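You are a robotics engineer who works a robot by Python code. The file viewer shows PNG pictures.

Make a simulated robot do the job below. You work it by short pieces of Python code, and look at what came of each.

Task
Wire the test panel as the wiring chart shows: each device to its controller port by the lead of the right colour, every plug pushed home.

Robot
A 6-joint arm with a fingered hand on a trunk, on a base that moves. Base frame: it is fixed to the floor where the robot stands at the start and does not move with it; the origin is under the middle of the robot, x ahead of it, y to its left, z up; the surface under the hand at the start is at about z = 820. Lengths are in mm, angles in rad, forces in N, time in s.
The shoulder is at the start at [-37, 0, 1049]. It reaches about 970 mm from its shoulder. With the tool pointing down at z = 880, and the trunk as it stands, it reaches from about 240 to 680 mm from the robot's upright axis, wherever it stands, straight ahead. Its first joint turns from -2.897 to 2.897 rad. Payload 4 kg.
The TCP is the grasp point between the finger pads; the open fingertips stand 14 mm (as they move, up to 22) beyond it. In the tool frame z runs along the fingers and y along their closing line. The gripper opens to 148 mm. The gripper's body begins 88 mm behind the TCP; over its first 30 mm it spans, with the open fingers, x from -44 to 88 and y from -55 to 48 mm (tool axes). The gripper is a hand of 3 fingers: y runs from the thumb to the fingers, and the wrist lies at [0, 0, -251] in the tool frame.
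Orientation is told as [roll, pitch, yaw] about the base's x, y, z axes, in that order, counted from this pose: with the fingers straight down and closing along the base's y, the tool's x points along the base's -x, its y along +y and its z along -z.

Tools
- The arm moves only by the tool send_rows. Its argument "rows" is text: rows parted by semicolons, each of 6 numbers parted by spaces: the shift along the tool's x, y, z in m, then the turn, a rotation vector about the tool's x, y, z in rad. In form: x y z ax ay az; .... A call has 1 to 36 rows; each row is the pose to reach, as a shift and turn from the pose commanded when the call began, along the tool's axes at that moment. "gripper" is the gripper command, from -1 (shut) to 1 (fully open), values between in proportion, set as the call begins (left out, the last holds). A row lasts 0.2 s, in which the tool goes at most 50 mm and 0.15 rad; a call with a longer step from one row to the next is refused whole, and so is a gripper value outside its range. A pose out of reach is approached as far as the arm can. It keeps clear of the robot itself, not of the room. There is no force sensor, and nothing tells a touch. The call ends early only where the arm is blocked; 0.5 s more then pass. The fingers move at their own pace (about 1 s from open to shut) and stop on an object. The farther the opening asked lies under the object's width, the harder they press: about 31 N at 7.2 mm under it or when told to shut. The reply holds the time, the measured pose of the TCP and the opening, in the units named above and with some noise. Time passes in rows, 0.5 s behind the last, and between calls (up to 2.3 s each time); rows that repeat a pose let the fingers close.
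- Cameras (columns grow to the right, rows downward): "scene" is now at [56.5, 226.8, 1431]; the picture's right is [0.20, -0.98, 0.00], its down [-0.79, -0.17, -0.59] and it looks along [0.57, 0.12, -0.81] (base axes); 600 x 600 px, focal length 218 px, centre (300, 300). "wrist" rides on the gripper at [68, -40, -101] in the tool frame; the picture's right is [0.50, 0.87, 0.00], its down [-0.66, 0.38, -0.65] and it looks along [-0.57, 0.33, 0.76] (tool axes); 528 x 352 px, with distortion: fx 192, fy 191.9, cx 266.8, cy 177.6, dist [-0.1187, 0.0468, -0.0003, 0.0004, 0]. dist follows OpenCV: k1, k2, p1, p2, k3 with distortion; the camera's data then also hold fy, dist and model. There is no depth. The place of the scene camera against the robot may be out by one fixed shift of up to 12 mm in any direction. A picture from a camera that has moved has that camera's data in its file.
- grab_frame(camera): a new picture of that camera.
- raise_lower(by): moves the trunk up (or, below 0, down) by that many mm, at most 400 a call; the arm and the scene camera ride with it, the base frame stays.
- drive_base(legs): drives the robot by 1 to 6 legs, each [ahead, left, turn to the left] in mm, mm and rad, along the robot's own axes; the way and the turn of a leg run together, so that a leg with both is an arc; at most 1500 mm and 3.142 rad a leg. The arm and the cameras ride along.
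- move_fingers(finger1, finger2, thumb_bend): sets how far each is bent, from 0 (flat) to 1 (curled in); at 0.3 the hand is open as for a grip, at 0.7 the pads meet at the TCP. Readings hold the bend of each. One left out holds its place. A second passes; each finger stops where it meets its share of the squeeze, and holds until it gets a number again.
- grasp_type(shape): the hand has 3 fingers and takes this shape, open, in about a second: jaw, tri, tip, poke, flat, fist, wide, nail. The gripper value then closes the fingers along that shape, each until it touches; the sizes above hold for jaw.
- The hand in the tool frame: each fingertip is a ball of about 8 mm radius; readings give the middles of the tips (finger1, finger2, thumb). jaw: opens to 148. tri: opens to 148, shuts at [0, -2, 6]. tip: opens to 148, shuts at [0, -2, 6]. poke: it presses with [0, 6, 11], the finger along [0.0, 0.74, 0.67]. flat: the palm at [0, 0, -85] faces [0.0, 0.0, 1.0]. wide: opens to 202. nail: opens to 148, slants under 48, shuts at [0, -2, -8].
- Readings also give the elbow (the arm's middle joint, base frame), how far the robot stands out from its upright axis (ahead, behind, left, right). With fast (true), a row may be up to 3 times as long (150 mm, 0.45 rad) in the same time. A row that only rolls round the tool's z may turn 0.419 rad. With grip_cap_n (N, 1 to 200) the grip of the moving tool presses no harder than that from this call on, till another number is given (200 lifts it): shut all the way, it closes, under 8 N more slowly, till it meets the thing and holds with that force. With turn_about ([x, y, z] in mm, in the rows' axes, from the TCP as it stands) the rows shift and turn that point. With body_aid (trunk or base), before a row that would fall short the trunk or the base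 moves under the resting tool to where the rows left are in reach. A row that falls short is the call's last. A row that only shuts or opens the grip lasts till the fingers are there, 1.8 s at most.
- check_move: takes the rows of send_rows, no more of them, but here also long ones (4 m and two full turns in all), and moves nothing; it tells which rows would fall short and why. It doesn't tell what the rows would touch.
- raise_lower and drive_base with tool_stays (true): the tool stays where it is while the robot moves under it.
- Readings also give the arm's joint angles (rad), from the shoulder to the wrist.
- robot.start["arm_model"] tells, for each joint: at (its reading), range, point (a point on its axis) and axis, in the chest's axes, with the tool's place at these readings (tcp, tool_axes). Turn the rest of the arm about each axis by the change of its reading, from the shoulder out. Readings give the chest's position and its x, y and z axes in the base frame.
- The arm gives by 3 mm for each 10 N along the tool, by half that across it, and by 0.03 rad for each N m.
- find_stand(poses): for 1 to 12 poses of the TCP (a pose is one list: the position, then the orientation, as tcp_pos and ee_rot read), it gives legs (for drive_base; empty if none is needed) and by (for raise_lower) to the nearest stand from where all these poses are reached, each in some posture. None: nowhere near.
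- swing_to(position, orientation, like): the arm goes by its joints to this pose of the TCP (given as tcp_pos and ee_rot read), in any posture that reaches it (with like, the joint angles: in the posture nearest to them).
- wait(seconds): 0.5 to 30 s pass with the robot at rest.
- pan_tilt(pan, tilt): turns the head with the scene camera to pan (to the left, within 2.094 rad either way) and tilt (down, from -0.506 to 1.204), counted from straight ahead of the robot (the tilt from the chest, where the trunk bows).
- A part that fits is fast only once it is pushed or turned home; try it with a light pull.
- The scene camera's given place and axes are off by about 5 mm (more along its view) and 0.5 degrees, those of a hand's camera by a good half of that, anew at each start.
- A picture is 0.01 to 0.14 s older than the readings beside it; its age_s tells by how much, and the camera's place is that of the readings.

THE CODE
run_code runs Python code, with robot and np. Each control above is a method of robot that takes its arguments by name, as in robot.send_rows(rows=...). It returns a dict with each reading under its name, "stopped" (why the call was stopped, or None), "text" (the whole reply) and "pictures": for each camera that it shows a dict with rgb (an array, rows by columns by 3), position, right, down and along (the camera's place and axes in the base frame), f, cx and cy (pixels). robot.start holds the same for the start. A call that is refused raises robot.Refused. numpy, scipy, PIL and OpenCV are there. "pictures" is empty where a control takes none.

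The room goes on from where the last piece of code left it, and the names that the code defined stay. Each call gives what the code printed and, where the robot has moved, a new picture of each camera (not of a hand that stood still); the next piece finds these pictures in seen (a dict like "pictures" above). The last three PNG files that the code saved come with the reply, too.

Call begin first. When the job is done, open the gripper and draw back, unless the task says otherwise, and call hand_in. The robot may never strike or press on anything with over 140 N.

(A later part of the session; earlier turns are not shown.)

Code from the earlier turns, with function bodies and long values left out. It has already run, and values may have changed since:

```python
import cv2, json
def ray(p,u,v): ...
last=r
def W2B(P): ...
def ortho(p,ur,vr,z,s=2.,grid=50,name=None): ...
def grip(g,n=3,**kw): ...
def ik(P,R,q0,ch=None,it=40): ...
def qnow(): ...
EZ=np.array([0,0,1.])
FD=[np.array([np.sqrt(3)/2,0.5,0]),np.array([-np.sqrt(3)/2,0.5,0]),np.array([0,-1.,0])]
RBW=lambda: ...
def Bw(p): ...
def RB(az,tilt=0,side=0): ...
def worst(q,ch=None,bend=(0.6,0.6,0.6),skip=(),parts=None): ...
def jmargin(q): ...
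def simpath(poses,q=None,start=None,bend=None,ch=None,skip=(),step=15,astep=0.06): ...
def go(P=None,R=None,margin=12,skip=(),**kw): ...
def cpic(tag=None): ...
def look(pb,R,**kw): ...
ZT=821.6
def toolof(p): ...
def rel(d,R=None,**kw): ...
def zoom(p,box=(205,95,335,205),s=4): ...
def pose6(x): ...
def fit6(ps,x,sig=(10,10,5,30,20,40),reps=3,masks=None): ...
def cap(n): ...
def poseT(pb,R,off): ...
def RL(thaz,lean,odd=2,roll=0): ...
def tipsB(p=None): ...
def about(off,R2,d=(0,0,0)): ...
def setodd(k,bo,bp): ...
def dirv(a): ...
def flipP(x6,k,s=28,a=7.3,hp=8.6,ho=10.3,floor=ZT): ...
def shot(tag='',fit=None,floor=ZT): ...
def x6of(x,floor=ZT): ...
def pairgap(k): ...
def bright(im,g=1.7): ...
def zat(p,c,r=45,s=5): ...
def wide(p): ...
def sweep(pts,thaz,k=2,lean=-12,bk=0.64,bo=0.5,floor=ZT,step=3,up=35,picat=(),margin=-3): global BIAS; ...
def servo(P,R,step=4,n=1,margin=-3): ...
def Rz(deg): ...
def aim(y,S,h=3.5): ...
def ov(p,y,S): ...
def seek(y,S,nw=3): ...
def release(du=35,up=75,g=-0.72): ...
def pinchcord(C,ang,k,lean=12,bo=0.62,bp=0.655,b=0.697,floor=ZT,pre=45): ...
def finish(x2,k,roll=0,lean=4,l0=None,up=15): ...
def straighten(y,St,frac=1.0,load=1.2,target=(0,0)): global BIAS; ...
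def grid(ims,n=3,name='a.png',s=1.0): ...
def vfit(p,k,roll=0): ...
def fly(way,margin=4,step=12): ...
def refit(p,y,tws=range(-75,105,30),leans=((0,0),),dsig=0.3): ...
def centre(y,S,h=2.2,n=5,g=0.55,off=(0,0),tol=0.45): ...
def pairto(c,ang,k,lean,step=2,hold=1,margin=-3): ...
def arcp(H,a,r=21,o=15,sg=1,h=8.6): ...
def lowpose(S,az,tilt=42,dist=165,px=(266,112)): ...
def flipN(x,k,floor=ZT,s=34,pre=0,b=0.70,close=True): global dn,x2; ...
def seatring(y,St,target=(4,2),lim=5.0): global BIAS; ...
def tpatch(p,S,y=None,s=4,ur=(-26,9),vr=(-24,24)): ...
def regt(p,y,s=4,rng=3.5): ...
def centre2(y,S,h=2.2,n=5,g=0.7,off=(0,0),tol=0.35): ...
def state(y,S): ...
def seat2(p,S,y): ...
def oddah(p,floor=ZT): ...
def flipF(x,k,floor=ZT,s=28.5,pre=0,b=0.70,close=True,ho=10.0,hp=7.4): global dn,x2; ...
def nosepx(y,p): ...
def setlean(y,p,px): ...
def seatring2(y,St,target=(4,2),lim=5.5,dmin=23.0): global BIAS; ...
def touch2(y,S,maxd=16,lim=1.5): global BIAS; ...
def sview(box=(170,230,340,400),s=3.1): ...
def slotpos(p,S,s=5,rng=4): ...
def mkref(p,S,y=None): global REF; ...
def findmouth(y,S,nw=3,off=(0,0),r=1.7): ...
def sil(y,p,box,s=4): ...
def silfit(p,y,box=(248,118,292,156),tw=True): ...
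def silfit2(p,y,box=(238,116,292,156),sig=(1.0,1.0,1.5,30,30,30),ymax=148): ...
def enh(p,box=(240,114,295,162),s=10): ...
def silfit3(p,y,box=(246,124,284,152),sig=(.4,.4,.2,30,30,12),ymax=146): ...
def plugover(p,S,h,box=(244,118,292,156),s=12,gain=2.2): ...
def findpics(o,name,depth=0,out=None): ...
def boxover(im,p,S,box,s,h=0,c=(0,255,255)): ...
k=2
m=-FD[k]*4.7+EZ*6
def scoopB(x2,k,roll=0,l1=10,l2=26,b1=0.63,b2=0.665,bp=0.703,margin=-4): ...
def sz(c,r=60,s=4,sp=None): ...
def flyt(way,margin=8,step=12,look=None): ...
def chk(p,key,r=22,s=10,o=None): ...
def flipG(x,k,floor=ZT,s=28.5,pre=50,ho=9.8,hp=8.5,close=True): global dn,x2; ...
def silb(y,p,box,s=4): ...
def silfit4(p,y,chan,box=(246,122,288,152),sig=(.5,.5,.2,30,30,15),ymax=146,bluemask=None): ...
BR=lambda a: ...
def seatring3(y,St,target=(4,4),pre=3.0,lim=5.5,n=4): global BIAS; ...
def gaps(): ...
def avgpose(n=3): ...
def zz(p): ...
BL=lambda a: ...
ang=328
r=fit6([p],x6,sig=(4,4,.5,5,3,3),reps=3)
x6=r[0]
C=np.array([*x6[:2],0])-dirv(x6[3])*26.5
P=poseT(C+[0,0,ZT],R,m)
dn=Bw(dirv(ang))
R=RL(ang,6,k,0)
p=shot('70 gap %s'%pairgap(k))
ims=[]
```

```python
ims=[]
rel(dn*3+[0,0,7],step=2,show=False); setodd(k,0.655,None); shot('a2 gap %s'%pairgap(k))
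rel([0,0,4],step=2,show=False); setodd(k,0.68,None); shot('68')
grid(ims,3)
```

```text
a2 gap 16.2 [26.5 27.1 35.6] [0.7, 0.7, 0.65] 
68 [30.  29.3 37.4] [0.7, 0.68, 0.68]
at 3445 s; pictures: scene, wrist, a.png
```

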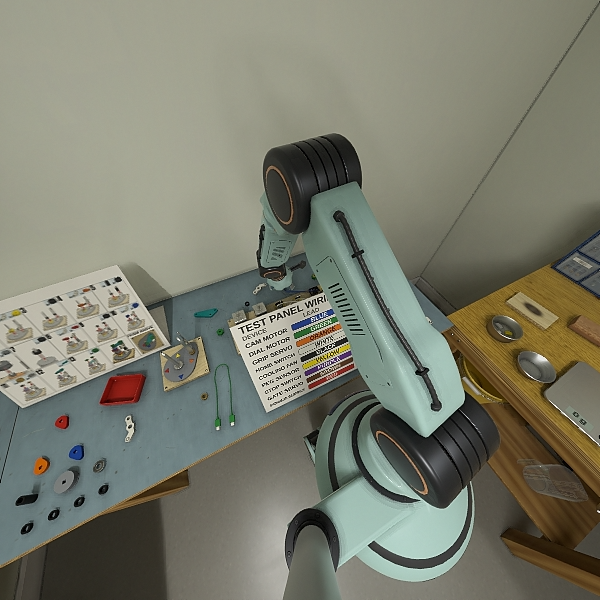

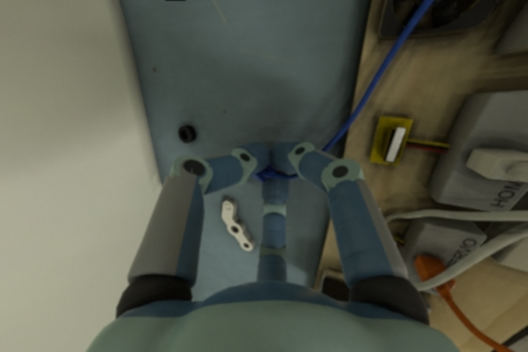

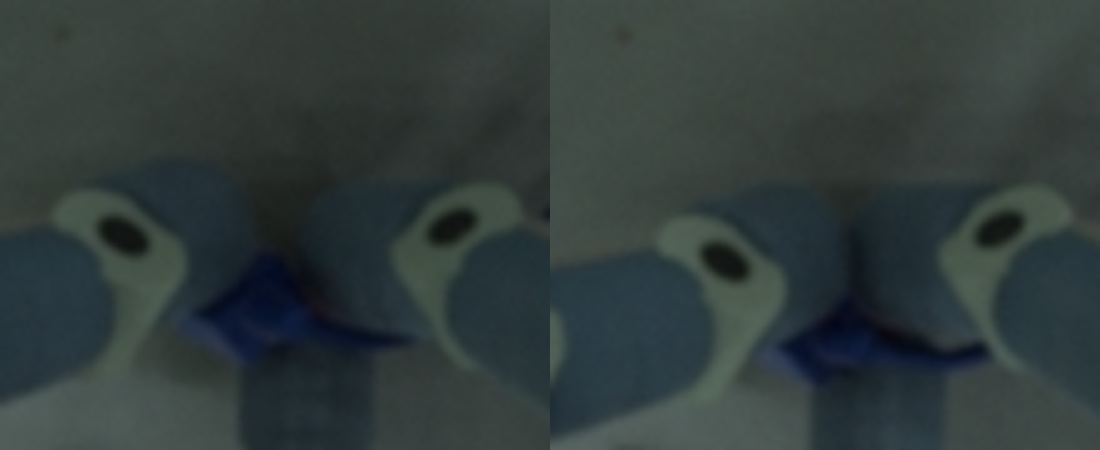

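```python
ims=[]
p=cpic(); o_,d_=ray(p,264,170); print('ray',RBW().T@d_/np.linalg.norm(d_)); print(tipsB(p)-[0,0,ZT], gaps(), np.round(last['fingertips'],1))
a=p['rgb'][140:200,235:305].astype(float); g=np.clip((BL(a)-5)/35,0,1)*255
ims=[bright(zoom(p,(235,140,305,200),10),2.5),cv2.resize(np.repeat(g[...,None],3,2).astype(np.uint8),None,fx=10,fy=10,interpolation=cv2.INTER_CUBIC)]
grid(ims,2)
```

```text
ray [ 0.3  0.4 -0.9]
[[734.3  94.4  30. ]
 [736.4 109.7  29.3]
 [746.2  93.6  37.4]] (array([15.5, 20.5, 14.1]), [0.7, 0.68, 0.68]) [[ 5.3  5.   5.9]
 [-8.8 10.8  3.3]
 [-0.1 -7.8  3.7]]
at 3445 s; pictures: a.png
```

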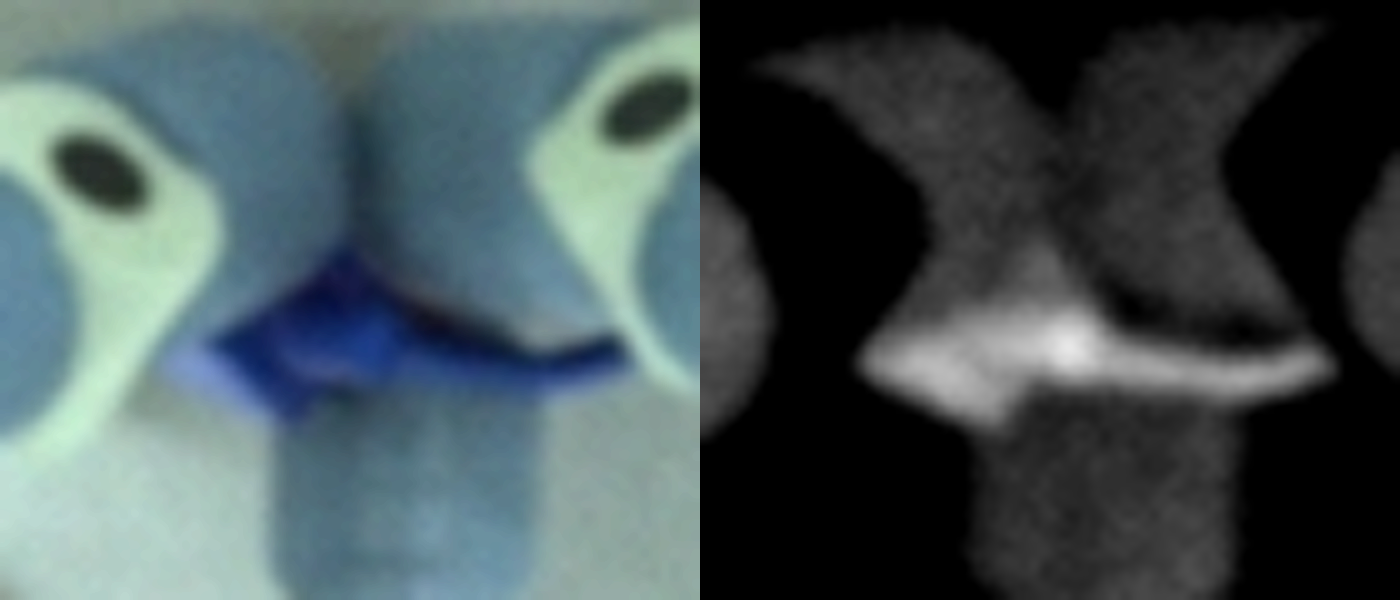

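```python
Pt,Rt=toolof(p)
for nm,px in [('hinge',(270.5,174)),('rear',(265,173)),('cordR',(290,176.5))]:
    o_,d_=ray(p,*px); o_=Rt.T@(o_-Pt); d_=Rt.T@d_
    print(nm,[np.round(o_+d_*(z_-o_[2])/d_[2],1).tolist() for z_ in (-6,-2,2,6,10)])
print(FD)
```

```text
hinge [[-2.5, 2.8, -6.0], [-5.3, 4.6, -2.0], [-8.2, 6.4, 2.0], [-11.1, 8.1, 6.0], [-14.0, 9.9, 10.0]]
rear [[-3.6, -0.8, -6.0], [-6.5, 0.8, -2.0], [-9.4, 2.4, 2.0], [-12.4, 4.0, 6.0], [-15.3, 5.6, 10.0]]
cordR [[2.4, 15.6, -6.0], [-0.3, 17.8, -2.0], [-3.0, 20.1, 2.0], [-5.7, 22.4, 6.0], [-8.3, 24.7, 10.0]]
[array([0.9, 0.5, 0. ]), array([-0.9,  0.5,  0. ]), array([ 0., -1.,  0.])]
at 3445 s; pictures: none, as the robot has not moved
```

```python
ims=[]
setodd(k,0.57,None); shot('open')
rel(-dn*3+[0,0,-8],step=2,hold=1,show=False); shot('d1')
rel(-dn*4+[0,0,-6],step=2,hold=1,show=False); p=shot('d2'); print(tipsB(p)-[0,0,ZT])
grid(ims,3)
```

```text
open [31.2 31.2 45. ] [0.7, 0.7, 0.59] 
d1 [23.2 23.2 37.5] [0.7, 0.7, 0.57] 
d2 [18.3 18.4 32.7] [0.7, 0.7, 0.57] 
[[729.2  96.2  18.3]
 [729.7 114.8  18.4]
 [757.4  87.9  32.7]]
at 3449 s; pictures: scene, wrist, a.png
```

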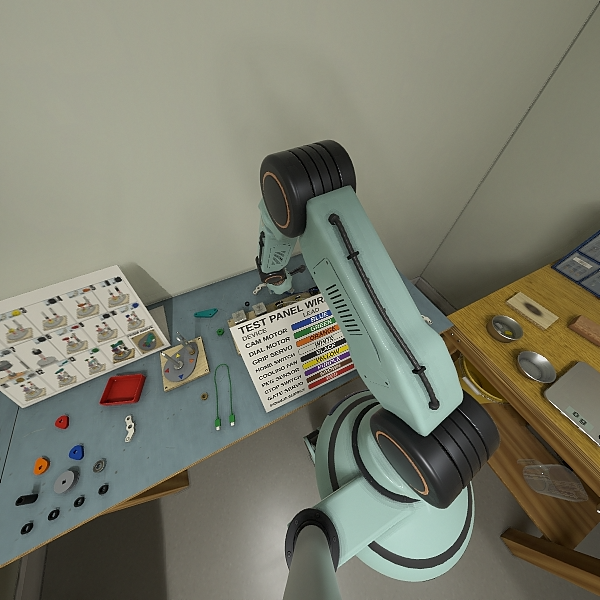

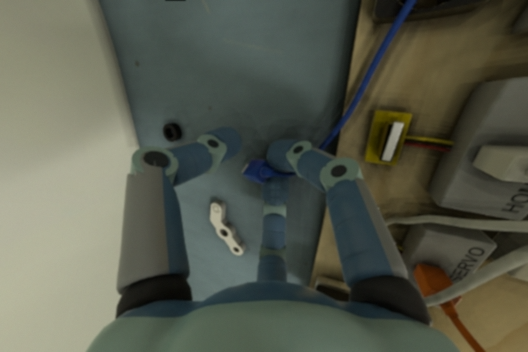

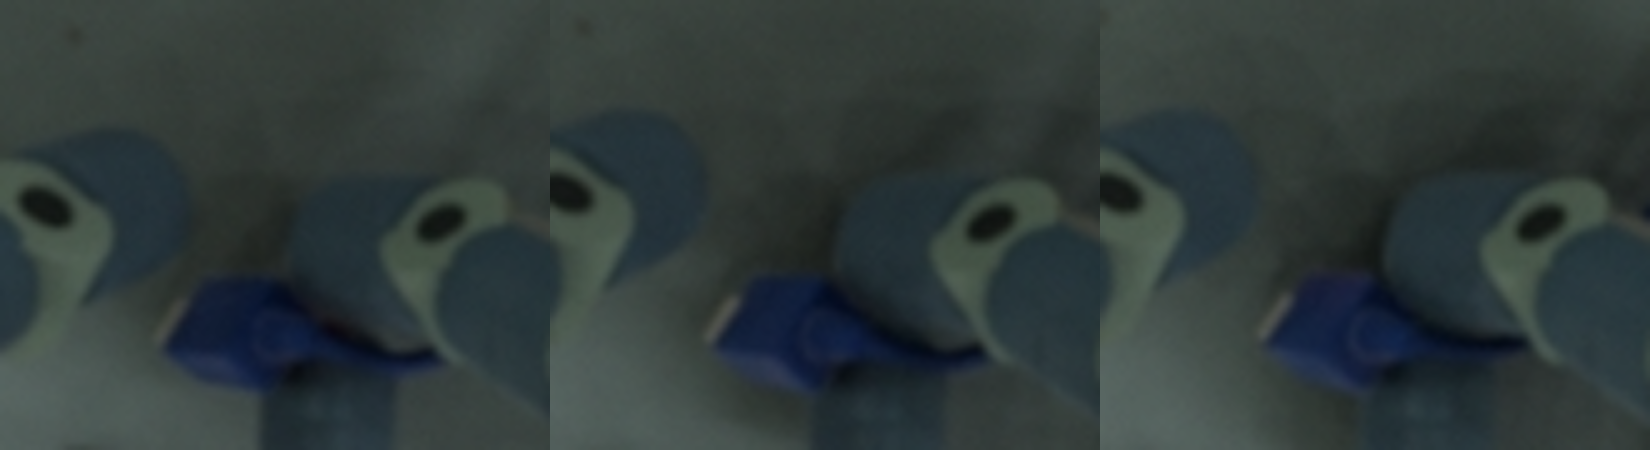

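```python
ims=[]
go(*about(m,RL(ang,10,k,0),Bw([22,-25,0])),astep=0.05,step=4,hold=1,show=False,margin=-1,skip=('table',)); shot('moved')
p=cpic(); hp_=np.delete(tipsB(p)[:,2],k).mean()-ZT; rel([0,0,9-hp_],step=2,hold=1,show=False); shot('low')
grip(-0.6,3,grip_cap_n=200); shot('rel'); rel([0,0,35],step=6,show=False)
ps=[look((785,85,895),RB(55,4),margin=8), look((785,70,895),RB(-10,4),margin=8), look((760,45,890),RB(-85,4),margin=8)]
for p in ps: ims.append(bright(zat(p,np.array([760,78,ZT+5]),50,5),1.3))
grid(ims,3)
```

```text
moved [16.5 19.7 22.7] [0.7, 0.7, 0.57] 
low [ 6.9 10.8 13.8] [0.7, 0.7, 0.57] 
rel [ 8.4  7.6 13.4] [0.63, 0.63, 0.62]
at 3462 s; pictures: scene, wrist, a.png
```

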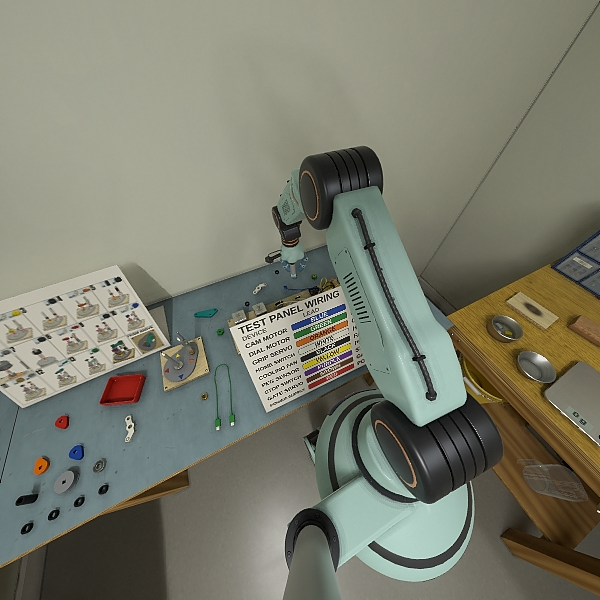

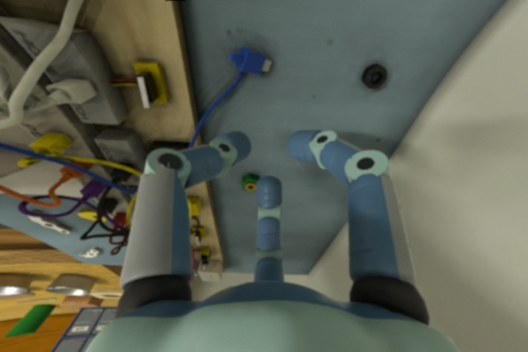

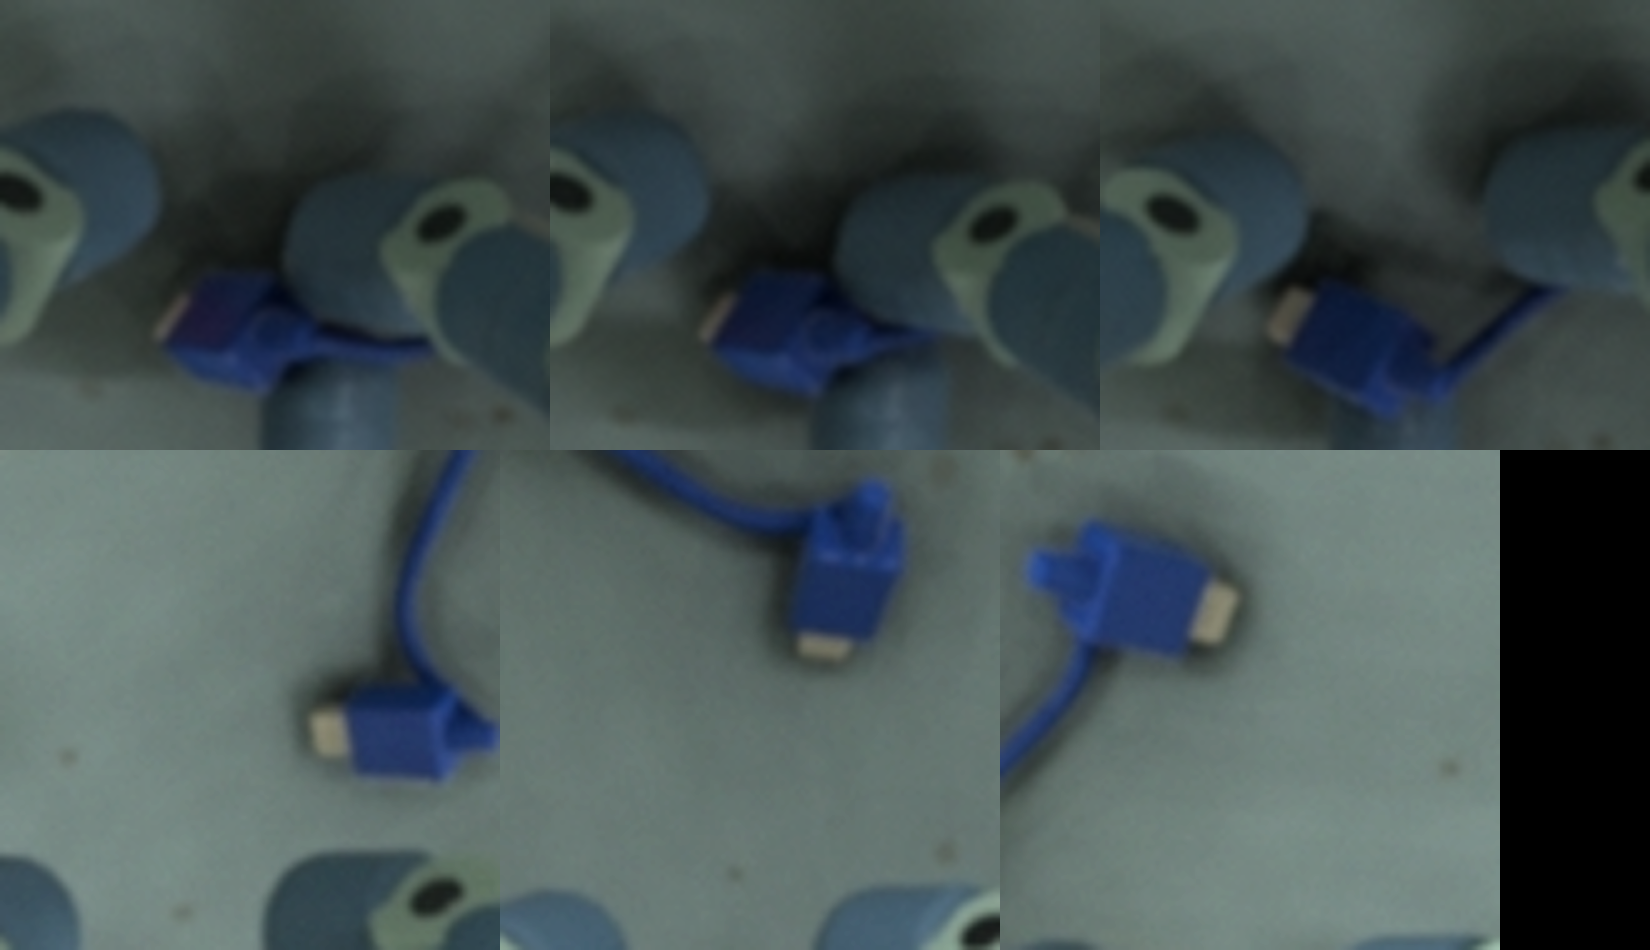

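```python
ims=[]
best=None
for a0 in (-15,-30):
  for pt in (35,50):
    r=fit6(ps,[762,88,ZT+8,a0,pt,0],sig=(6,6,3,15,15,25),reps=4); print(np.round(r[0],1),round(r[1],1))
    if best is None or r[1]<best[1]: best=r
x6=best[0]; O,Rp=pose6(x6); Hh=W2B(O-Rp[:,0]*26); print('hinge',Hh,Hh[2]-ZT)
for im in best[2]: ims.append(cv2.resize(im[:,:im.shape[1]//2],(420,420)))
for p_ in ps: ims.append(ortho(p_,(690,790),(30,120),ZT+2,s=5,grid=10))
grid(ims,3)
```

```text
[753.   94.3 815.   -0.   66.4  19.2] 7.6
[754.2  90.3 820.1  17.   81.3  33.6] 9.2
[755.5  92.3 819.7 -14.5  55.  -32.5] 9.4
[751.8  95.8 819.5 -60.2  91.7 -54.9] 7.3
hinge [752.2  95.2 845.5] 23.900326664343993
at 3462 s; pictures: a.png
```

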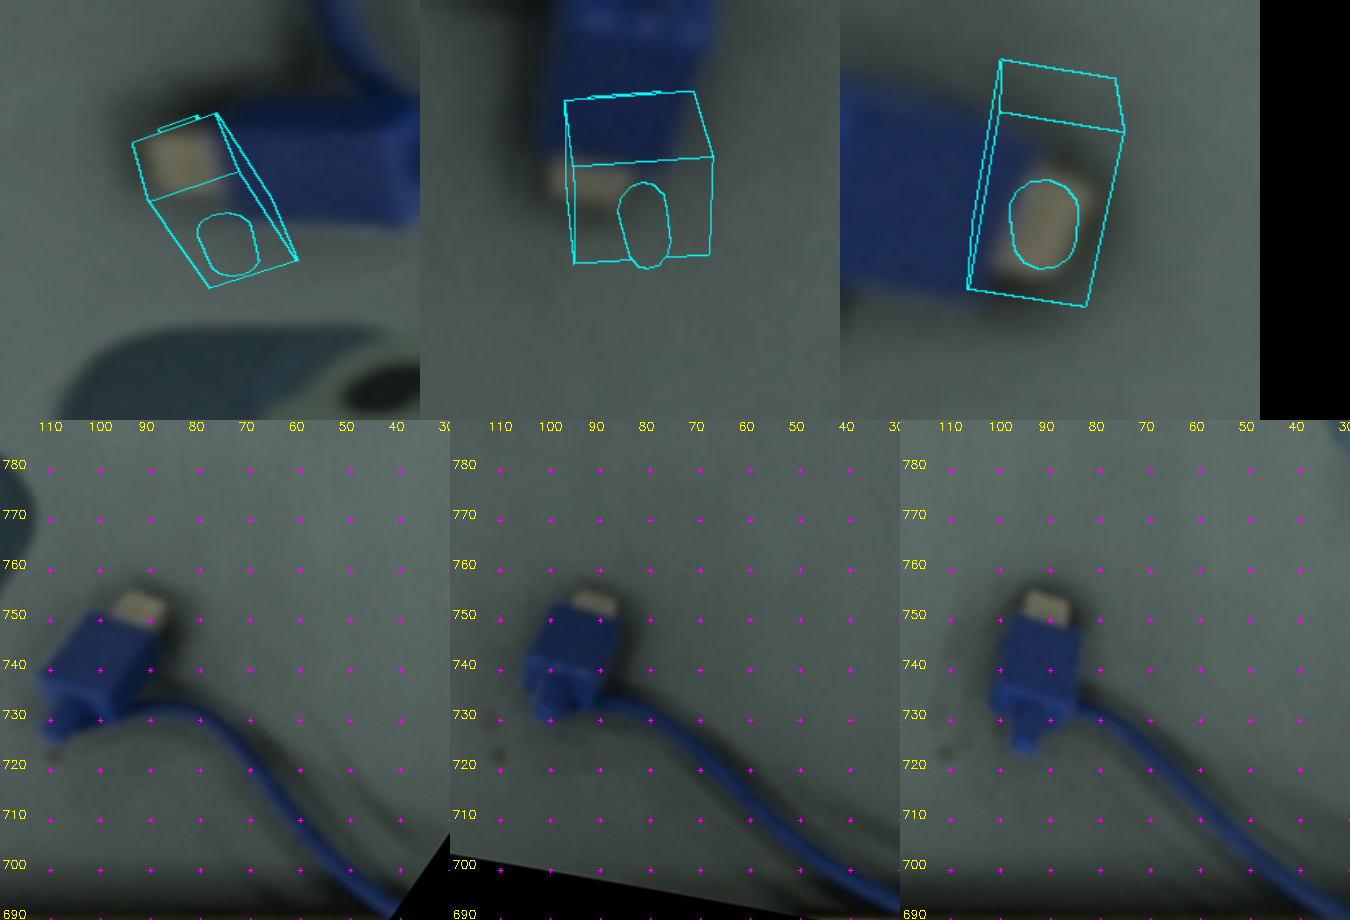

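```python
ims=[]
best=None
for a0 in (-10,-22):
  for pt in (25,38):
    r=fit6(ps,[747,93,ZT+7,a0,pt,0],sig=(4,4,2,12,12,25),reps=4); print(np.round(r[0],1),round(r[1],1))
    if best is None or r[1]<best[1]: best=r
x6=best[0]; O,Rp=pose6(x6); Hh=W2B(O-Rp[:,0]*26); print('hinge',Hh,Hh[2]-ZT)
for im in best[2]: ims.append(cv2.resize(im[:,:im.shape[1]//2],(420,420)))
grid(ims,3)
```

```text
[747.4  92.5 826.3 -16.9  38.7  -3.2] 5.0
[747.4  92.5 826.3 -16.8  38.9  -3.2] 5.0
[747.4  92.5 826.3 -16.8  38.9  -3.3] 5.0
[747.4  92.5 826.3 -16.8  38.8  -3.1] 4.9
hinge [728.   98.3 842.5] 20.9387334593049
at 3462 s; pictures: a.png
```

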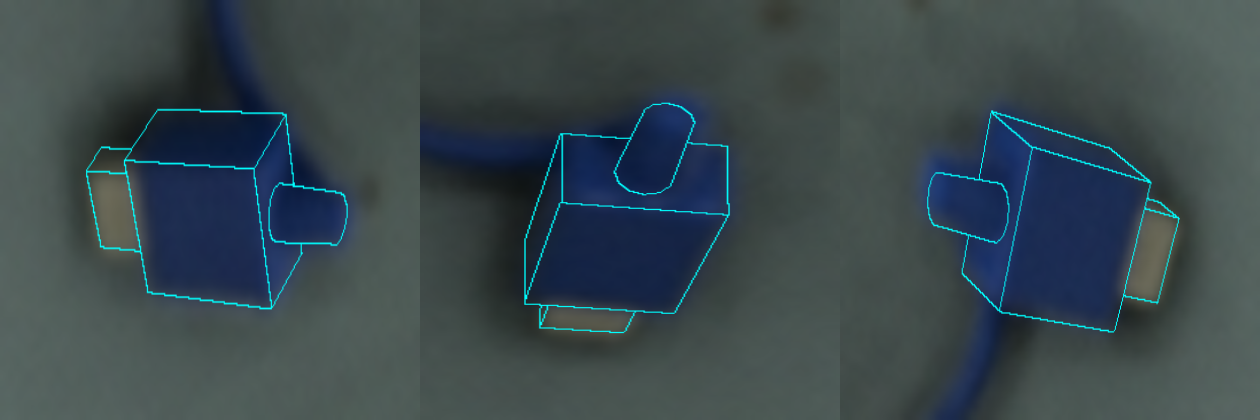

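```python
ims=[]
H=Hh[:2].copy()
go(Bw([765,80,930]),RB(0,0),show=False,margin=8)
sweep([arcp(H,a,r=r_,o=o_,sg=1) for a,r_,o_ in [(-17,22,20),(-17,20,15),(0,19,15),(17,19,15),(34,19,15),(50,19,15),(64,19,15)]],300,k=2,picat=(3,6))
ps=[look((765,105,895),RB(50,4),margin=8), look((770,90,895),RB(-15,4),margin=8), look((745,70,890),RB(-90,4),margin=8)]
for p in ps: ims.append(bright(zat(p,np.array([735,105,ZT+8]),50,4.5),1.3))
grid(ims,3)
```

```text
Traceback (most recent call last):
  File "code551", line 4, in <module>
    sweep([arcp(H,a,r=r_,o=o_,sg=1) for a,r_,o_ in [(-17,22,20),(-17,20,15),(0,19,15),(17,19,15),(34,19,15),(50,19,15),(64,19,15)]],300,k=2,picat=(3,6))
    ~~~~~^^^^^^^^^^^^^^^^^^^^^^^^^^^^^^^^^^^^^^^^^^^^^^^^^^^^^^^^^^^^^^^^^^^^^^^^^^^^^^^^^^^^^^^^^^^^^^^^^^^^^^^^^^^^^^^^^^^^^^^^^^^^^^^^^^^^^^^^^^^^^^^
  File "code212", line 7, in sweep
    go(tipP(k,pts[0]+[0,0,10],R),R,step=15,hold=2,show=False,margin=2); BIAS=meas()[0]-CMD[0]
    ~~^^^^^^^^^^^^^^^^^^^^^^^^^^^^^^^^^^^^^^^^^^^^^^^^^^^^^^^^^^^^^^^^
  File "code23", line 17, in go
    if not s['ok'] or s['clear'][0]<margin: raise RuntimeError('path check: %s'%s)
                                            ^^^^^^^^^^^^^^^^^^^^^^^^^^^^^^^^^^^^^^
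RuntimeError: path check: {'ok': np.True_, 'why': '', 'q': array([ 0.1,  1. ,  0. ,  1.3,  0.2,  0.9, -2.4]), 'clear': (0.9, 'sw1', 'finger'), 'jm': np.float64(0.65), 'dq': np.float64(0.03)}
at 3468 s; pictures: scene, wrist
```

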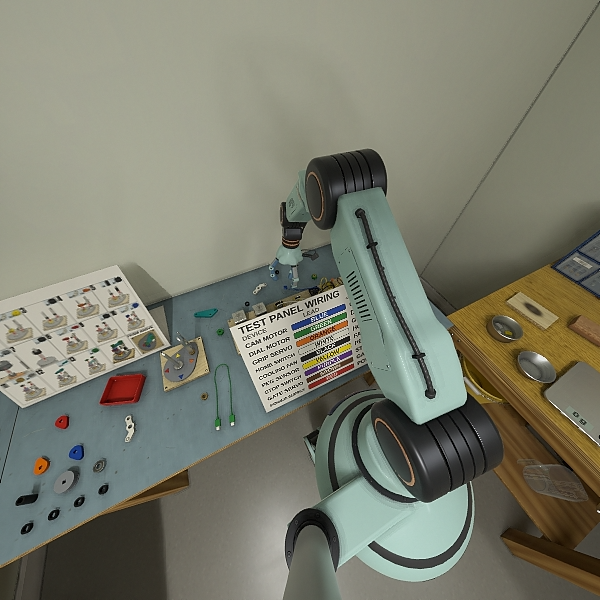

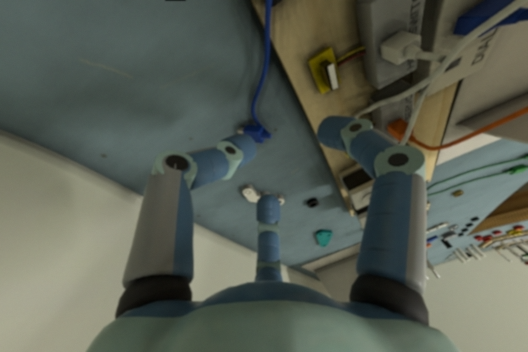

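```python
ims=[]
sweep([arcp(H,a,r=r_,o=o_,sg=1) for a,r_,o_ in [(-17,22,20),(-17,20,15),(0,19,15),(17,19,15),(34,19,15),(50,19,15),(64,19,15)]],290,k=2,lean=-17,bk=0.66,bo=0.57,picat=(3,6))
ps=[look((765,105,895),RB(50,4),margin=8), look((770,90,895),RB(-15,4),margin=8), look((745,70,890),RB(-90,4),margin=8)]
for p in ps: ims.append(bright(zat(p,np.array([735,105,ZT+8]),50,4.5),1.3))
grid(ims,3)
```

```text
tip [743.2  72.3  10.4]
tip [750.3  89.8   9.5]
tip [750.5 109.5  10.2]
at 3485 s; pictures: scene, wrist, a.png
```

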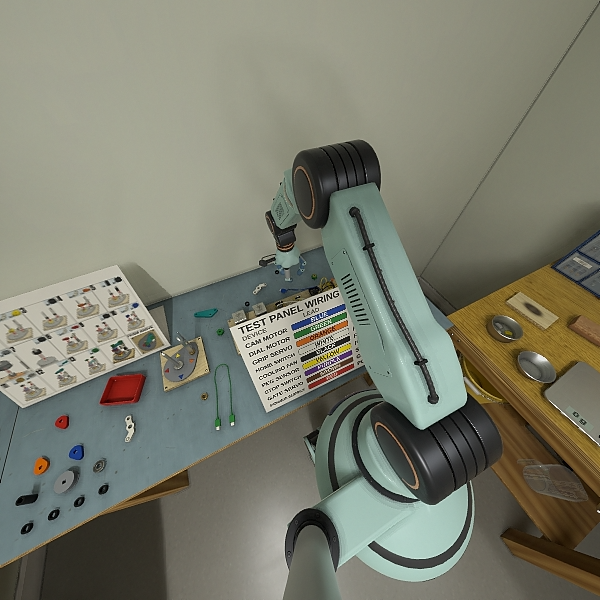

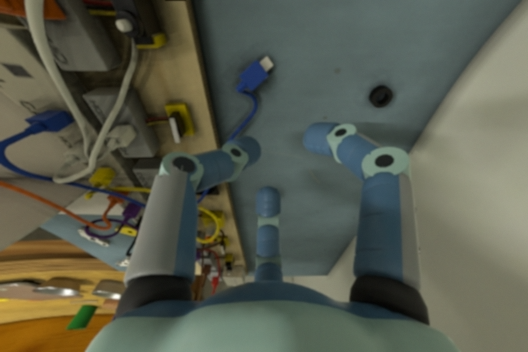

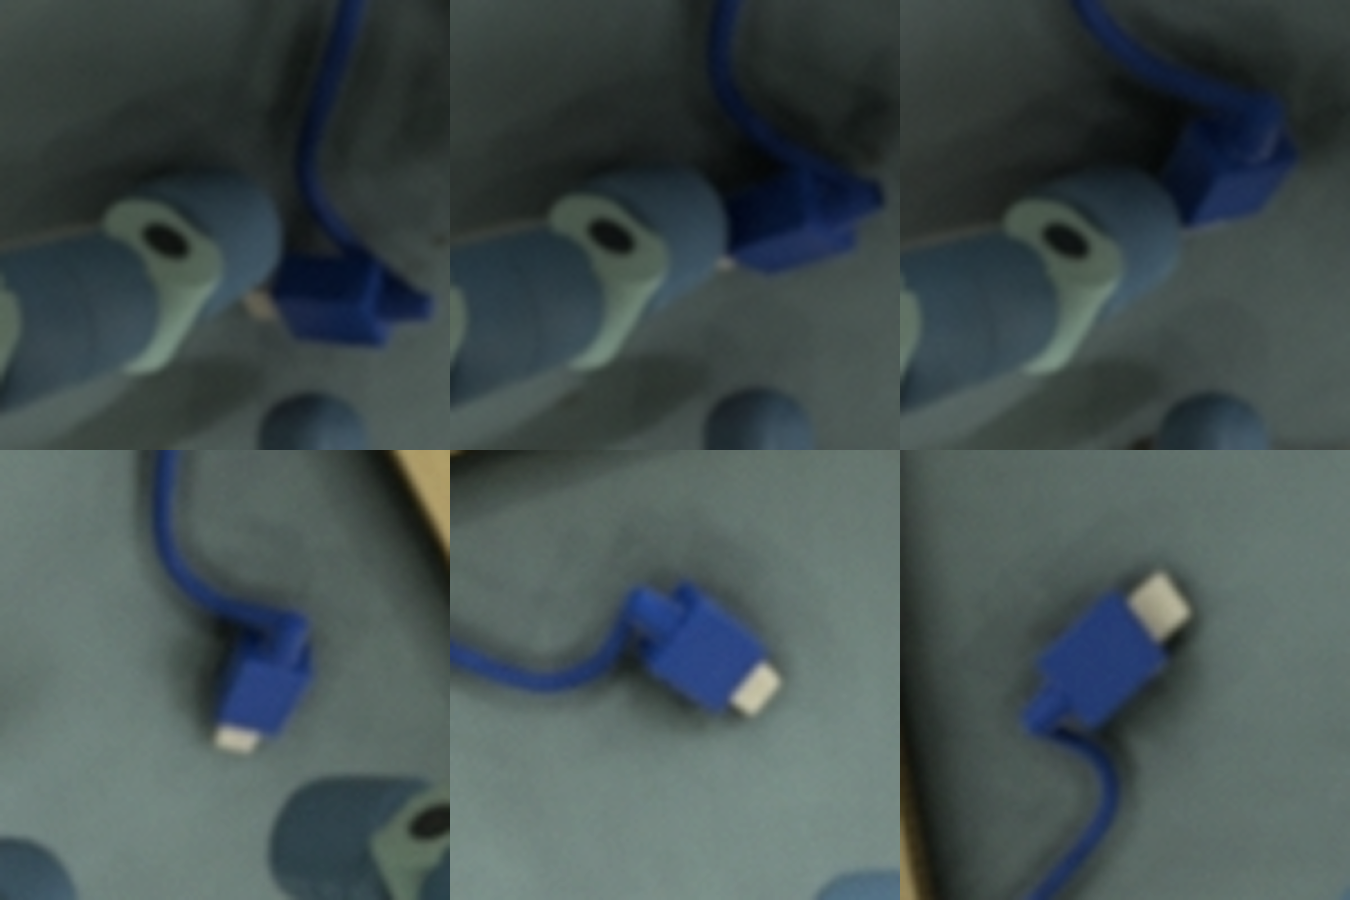

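```python
ims=[ortho(p_,(690,780),(50,140),ZT+2,s=5,grid=10) for p_ in ps]
r=fit6(ps,[738,120,ZT+5,45,22,0],sig=(6,6,2,15,12,25),reps=4); x6=r[0]; O,Rp=pose6(x6); Hh=W2B(O-Rp[:,0]*26); print(np.round(x6,1),r[1],'hinge',Hh-[0,0,ZT])
grid(ims,3)
```

```text
[736.8 114.2 828.8  34.9  20.   -2.4] 5.842659023924689 hinge [716.8 100.3  16.1]
at 3485 s; pictures: a.png
```

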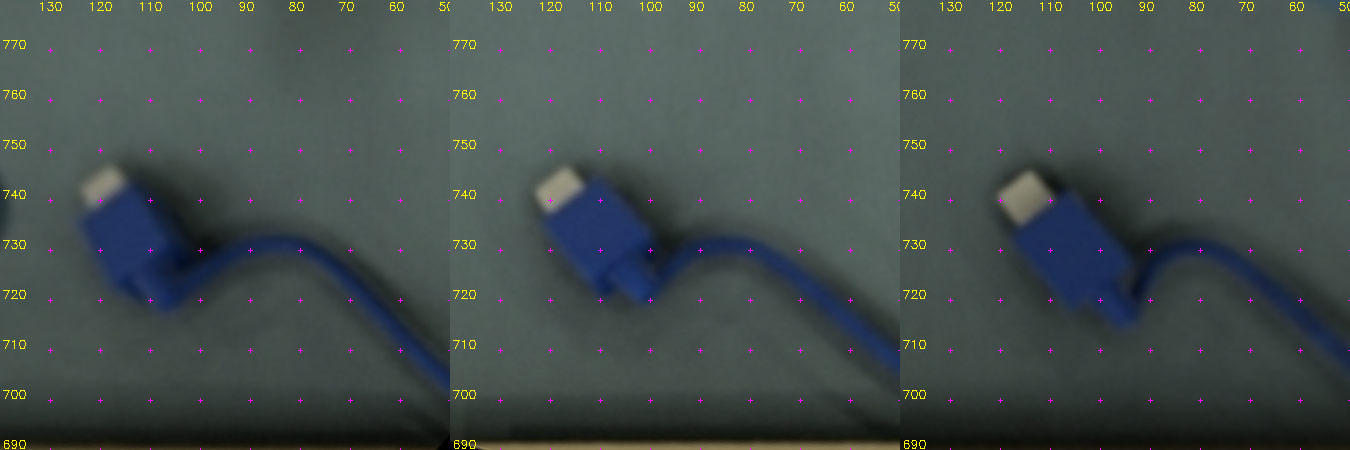

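```python
res=[]
qq=qnow()
for th in (120,150,180,210,240,270):
  for ln_ in (-8,-15):
    for bk_,bo_ in ((0.35,0.6),(0.45,0.65),(0.55,0.69),(0.62,0.69),(0.68,0.69)):
        R=RL(th,ln_,2); off=FD[2]*np.interp(bk_,[0.3,0.55,0.65,0.70],[82,36,17,8])+EZ*6
        P=poseT(np.array([714,80,ZT+8.1]),R,off); q_,e_=ik(P,R,qq)
        if e_<1: res.append((worst(q_,None,(bo_,bo_,bk_),('table',)),th,ln_,bk_,bo_,round(jmargin(q_),2)))
res.sort(key=lambda r_:-r_[0][0])
for r_ in res[:14]: print(r_)
```

```text
((12.2, 'board', 'finger'), 120, -8, 0.35, 0.6, np.float64(1.09))
((12.2, 'board', 'finger'), 240, -8, 0.35, 0.6, np.float64(1.08))
((11.6, 'board', 'finger'), 120, -15, 0.35, 0.6, np.float64(1.01))
((11.6, 'board', 'finger'), 240, -15, 0.35, 0.6, np.float64(1.01))
((11.0, 'board', 'finger'), 150, -8, 0.35, 0.6, np.float64(1.12))
((11.0, 'board', 'finger'), 210, -8, 0.35, 0.6, np.float64(1.12))
((10.6, 'board', 'finger'), 180, -8, 0.35, 0.6, np.float64(1.11))
((10.0, 'board', 'finger'), 150, -15, 0.35, 0.6, np.float64(1.01))
((10.0, 'board', 'finger'), 210, -15, 0.35, 0.6, np.float64(1.01))
((9.8, 'board', 'finger'), 120, -8, 0.45, 0.65, np.float64(1.05))
((9.8, 'board', 'finger'), 240, -8, 0.45, 0.65, np.float64(1.04))
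((9.3, 'board', 'finger'), 180, -15, 0.35, 0.6, np.float64(1.02))
((8.4, 'board', 'finger'), 120, -15, 0.45, 0.65, np.float64(0.97))
((8.3, 'board', 'finger'), 240, -15, 0.45, 0.65, np.float64(0.97))
at 3485 s; pictures: none, as the robot has not moved
```

```python
ims=[]
go(Bw([760,95,930]),RB(-30,0),show=False,margin=8)
sweep([(714,80,8.0),(725,80,7.8),(745,79,7.8),(765,77,7.8),(782,74,7.8)],210,k=2,lean=-10,bk=0.42,bo=0.63,picat=(2,4),step=3)
grip(-0.6,3)
ps=[look((790,95,895),RB(40,4),margin=8), look((780,55,890),RB(-90,4),margin=8)]
for p in ps: ims.append(ortho(p,(710,820),(30,140),ZT+2,s=4,grid=10))
grid(ims,3)
```

```text
tip [713.2  79.8   9.4]
tip [744.9  78.9   8.4]
tip [780.7  73.3   9.6]
at 3506 s; pictures: scene, wrist, a.png
```

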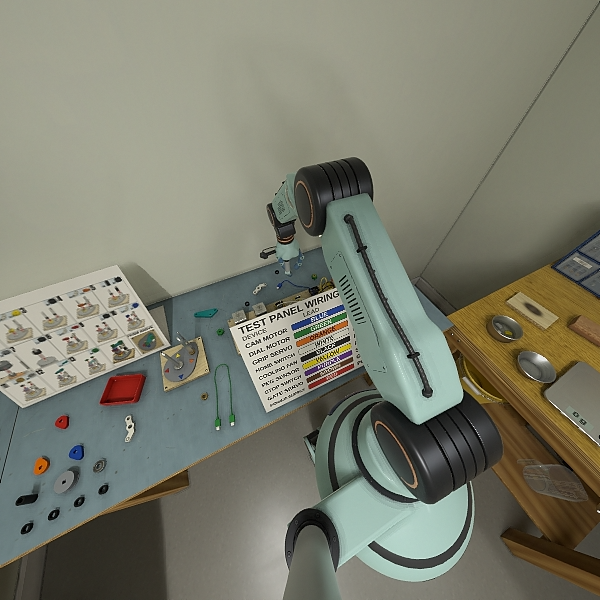

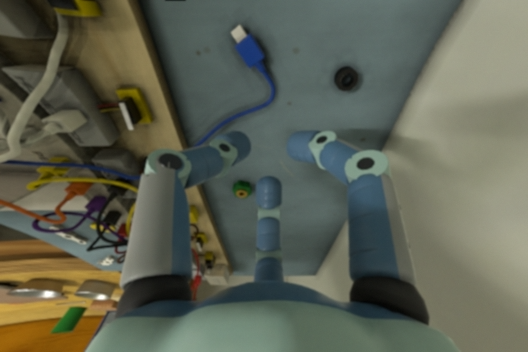

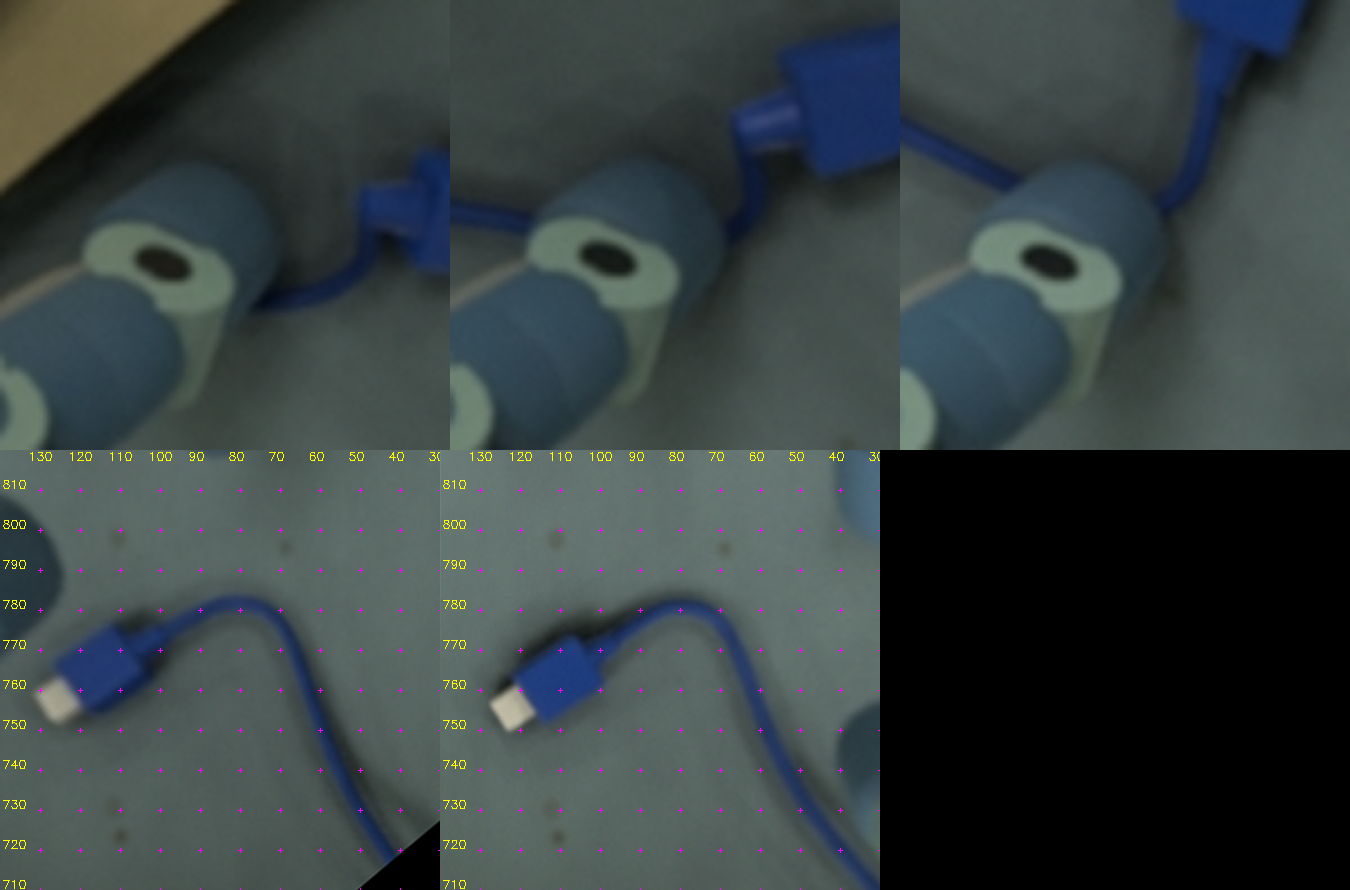

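```python
ims=[]
r=fit6(ps,[759,120,ZT+4.3,118,0,0],sig=(5,5,1,12,8,20),reps=4); print(np.round(r[0],1),r[1]); x=r[0][[0,1,3]]
P,R,bo,lean=flipP(x6of(x,ZT),k,28.5,6.0,8.5,9.8,ZT)
c=np.array([*x[:2],ZT+25])-dirv(x[2])*28
s=simpath([(P+[0,0,40],R),(P,R),(poseT(c,RL(x[2]-8,26,k),m),RL(x[2]-8,26,k))],skip=('table',),bend=(0.68,0.68,0.58)); print(s)
assert s['ok'] and r[1]<7 and abs(r[0][4])<6
x2=flipG(x,k,pre=45)
grid(ims,3)
```

```text
[758.5 119.2 827.4 124.6   2.9  -3.9] 6.059637330286853
{'ok': np.True_, 'why': '', 'q': array([0.2, 1.2, 0. , 0.9, 0.4, 1.3, 0.8]), 'clear': (27.0, 'wall', 'wrist'), 'jm': np.float64(0.73), 'dq': np.float64(0.06)}
fit [758.  118.6 122.5] 5.0
s [ 8.8  9.3 10.5] [0.66, 0.66, 0.58] [757.1 114.3 825.8 111.1 -30.3  -0.6]
[ 8.5 -1.1 10.5]
68 gap 20.0 [8.3 8.1 9.8] [0.68, 0.68, 0.57] [758.4 115.8 826.2 107.2 -15.3  -4.3]
70 gap 9.6 [ 8.   9.8 10.2] [0.69, 0.71, 0.58] [759.3 116.8 825.9 127.2  24.  -12.8]
at 3517 s; pictures: scene, wrist, a.png
```

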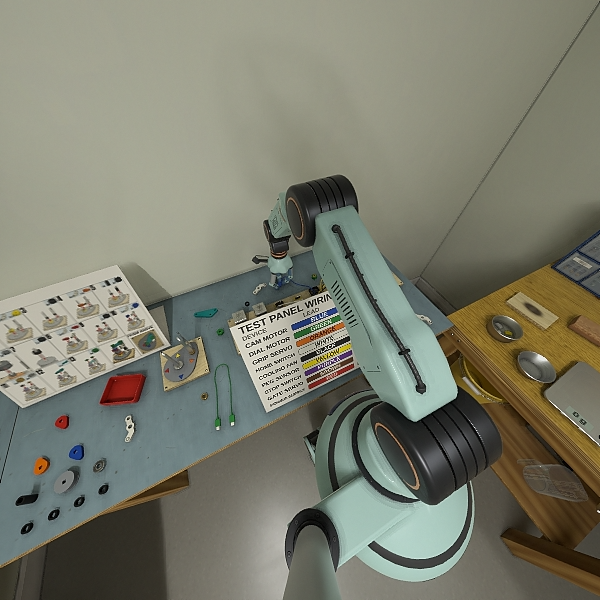

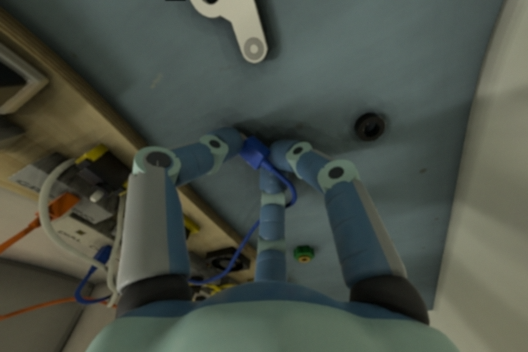

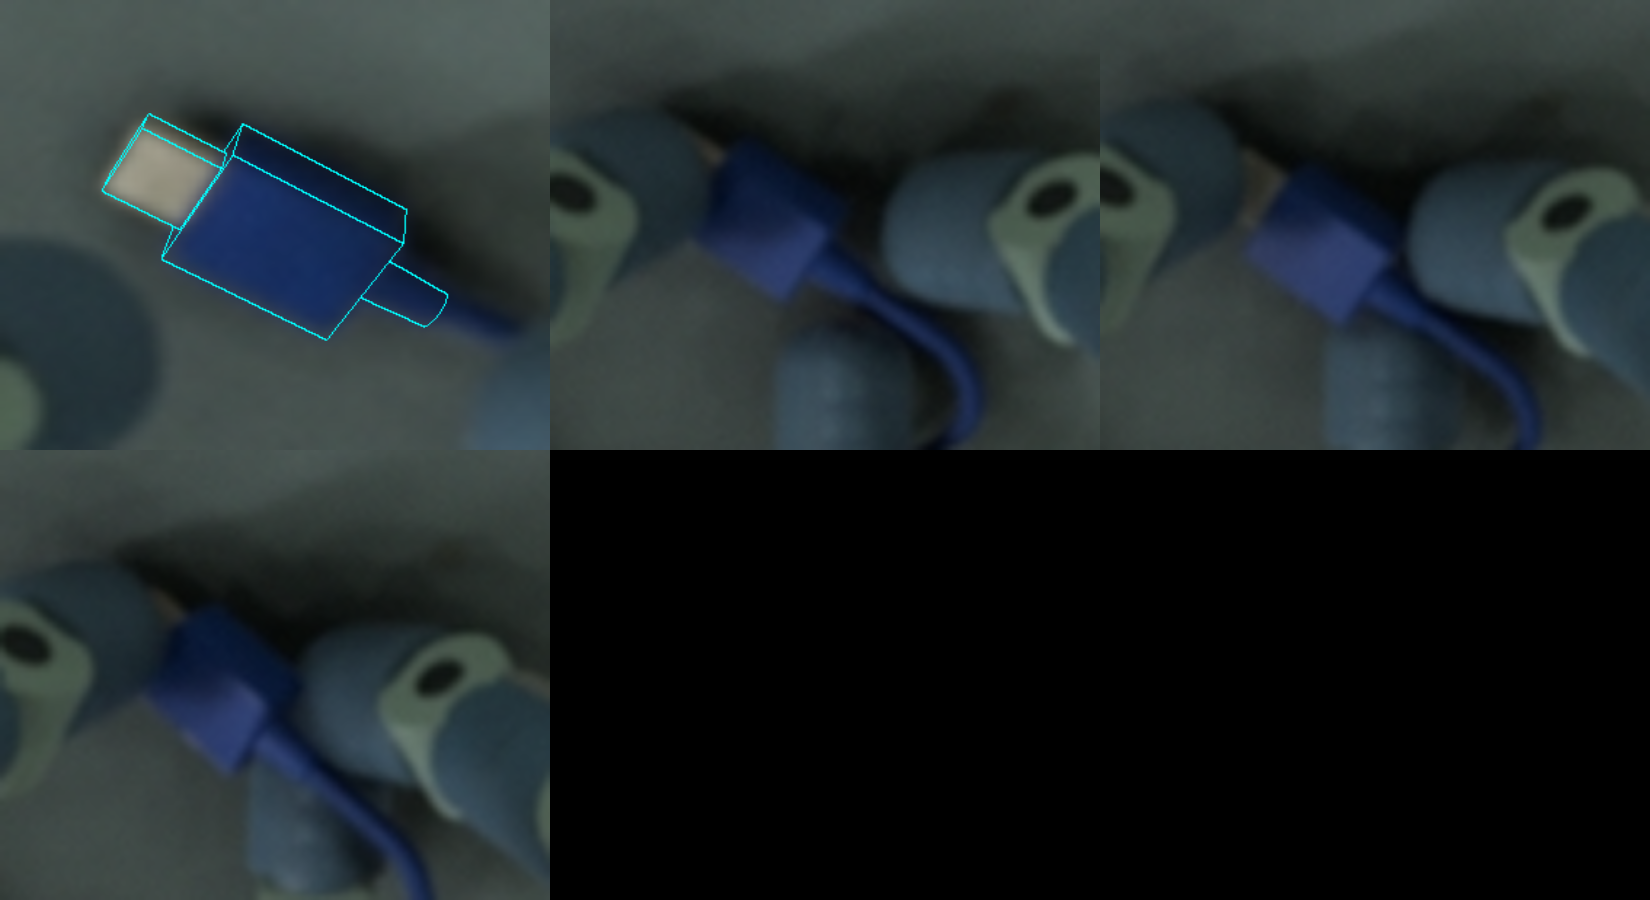

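```python
import inspect
ims=[]
print(gaps(), pairgap(2))
p=cpic()
from PIL import Image
Image.fromarray(cv2.resize(p['rgb'],None,fx=2.5,fy=2.5,interpolation=cv2.INTER_CUBIC)).save('w.png')
```

```text
(array([ 9.6, 35.3, 33.8]), [0.69, 0.71, 0.58]) 9.6
at 3517 s; pictures: w.png
```

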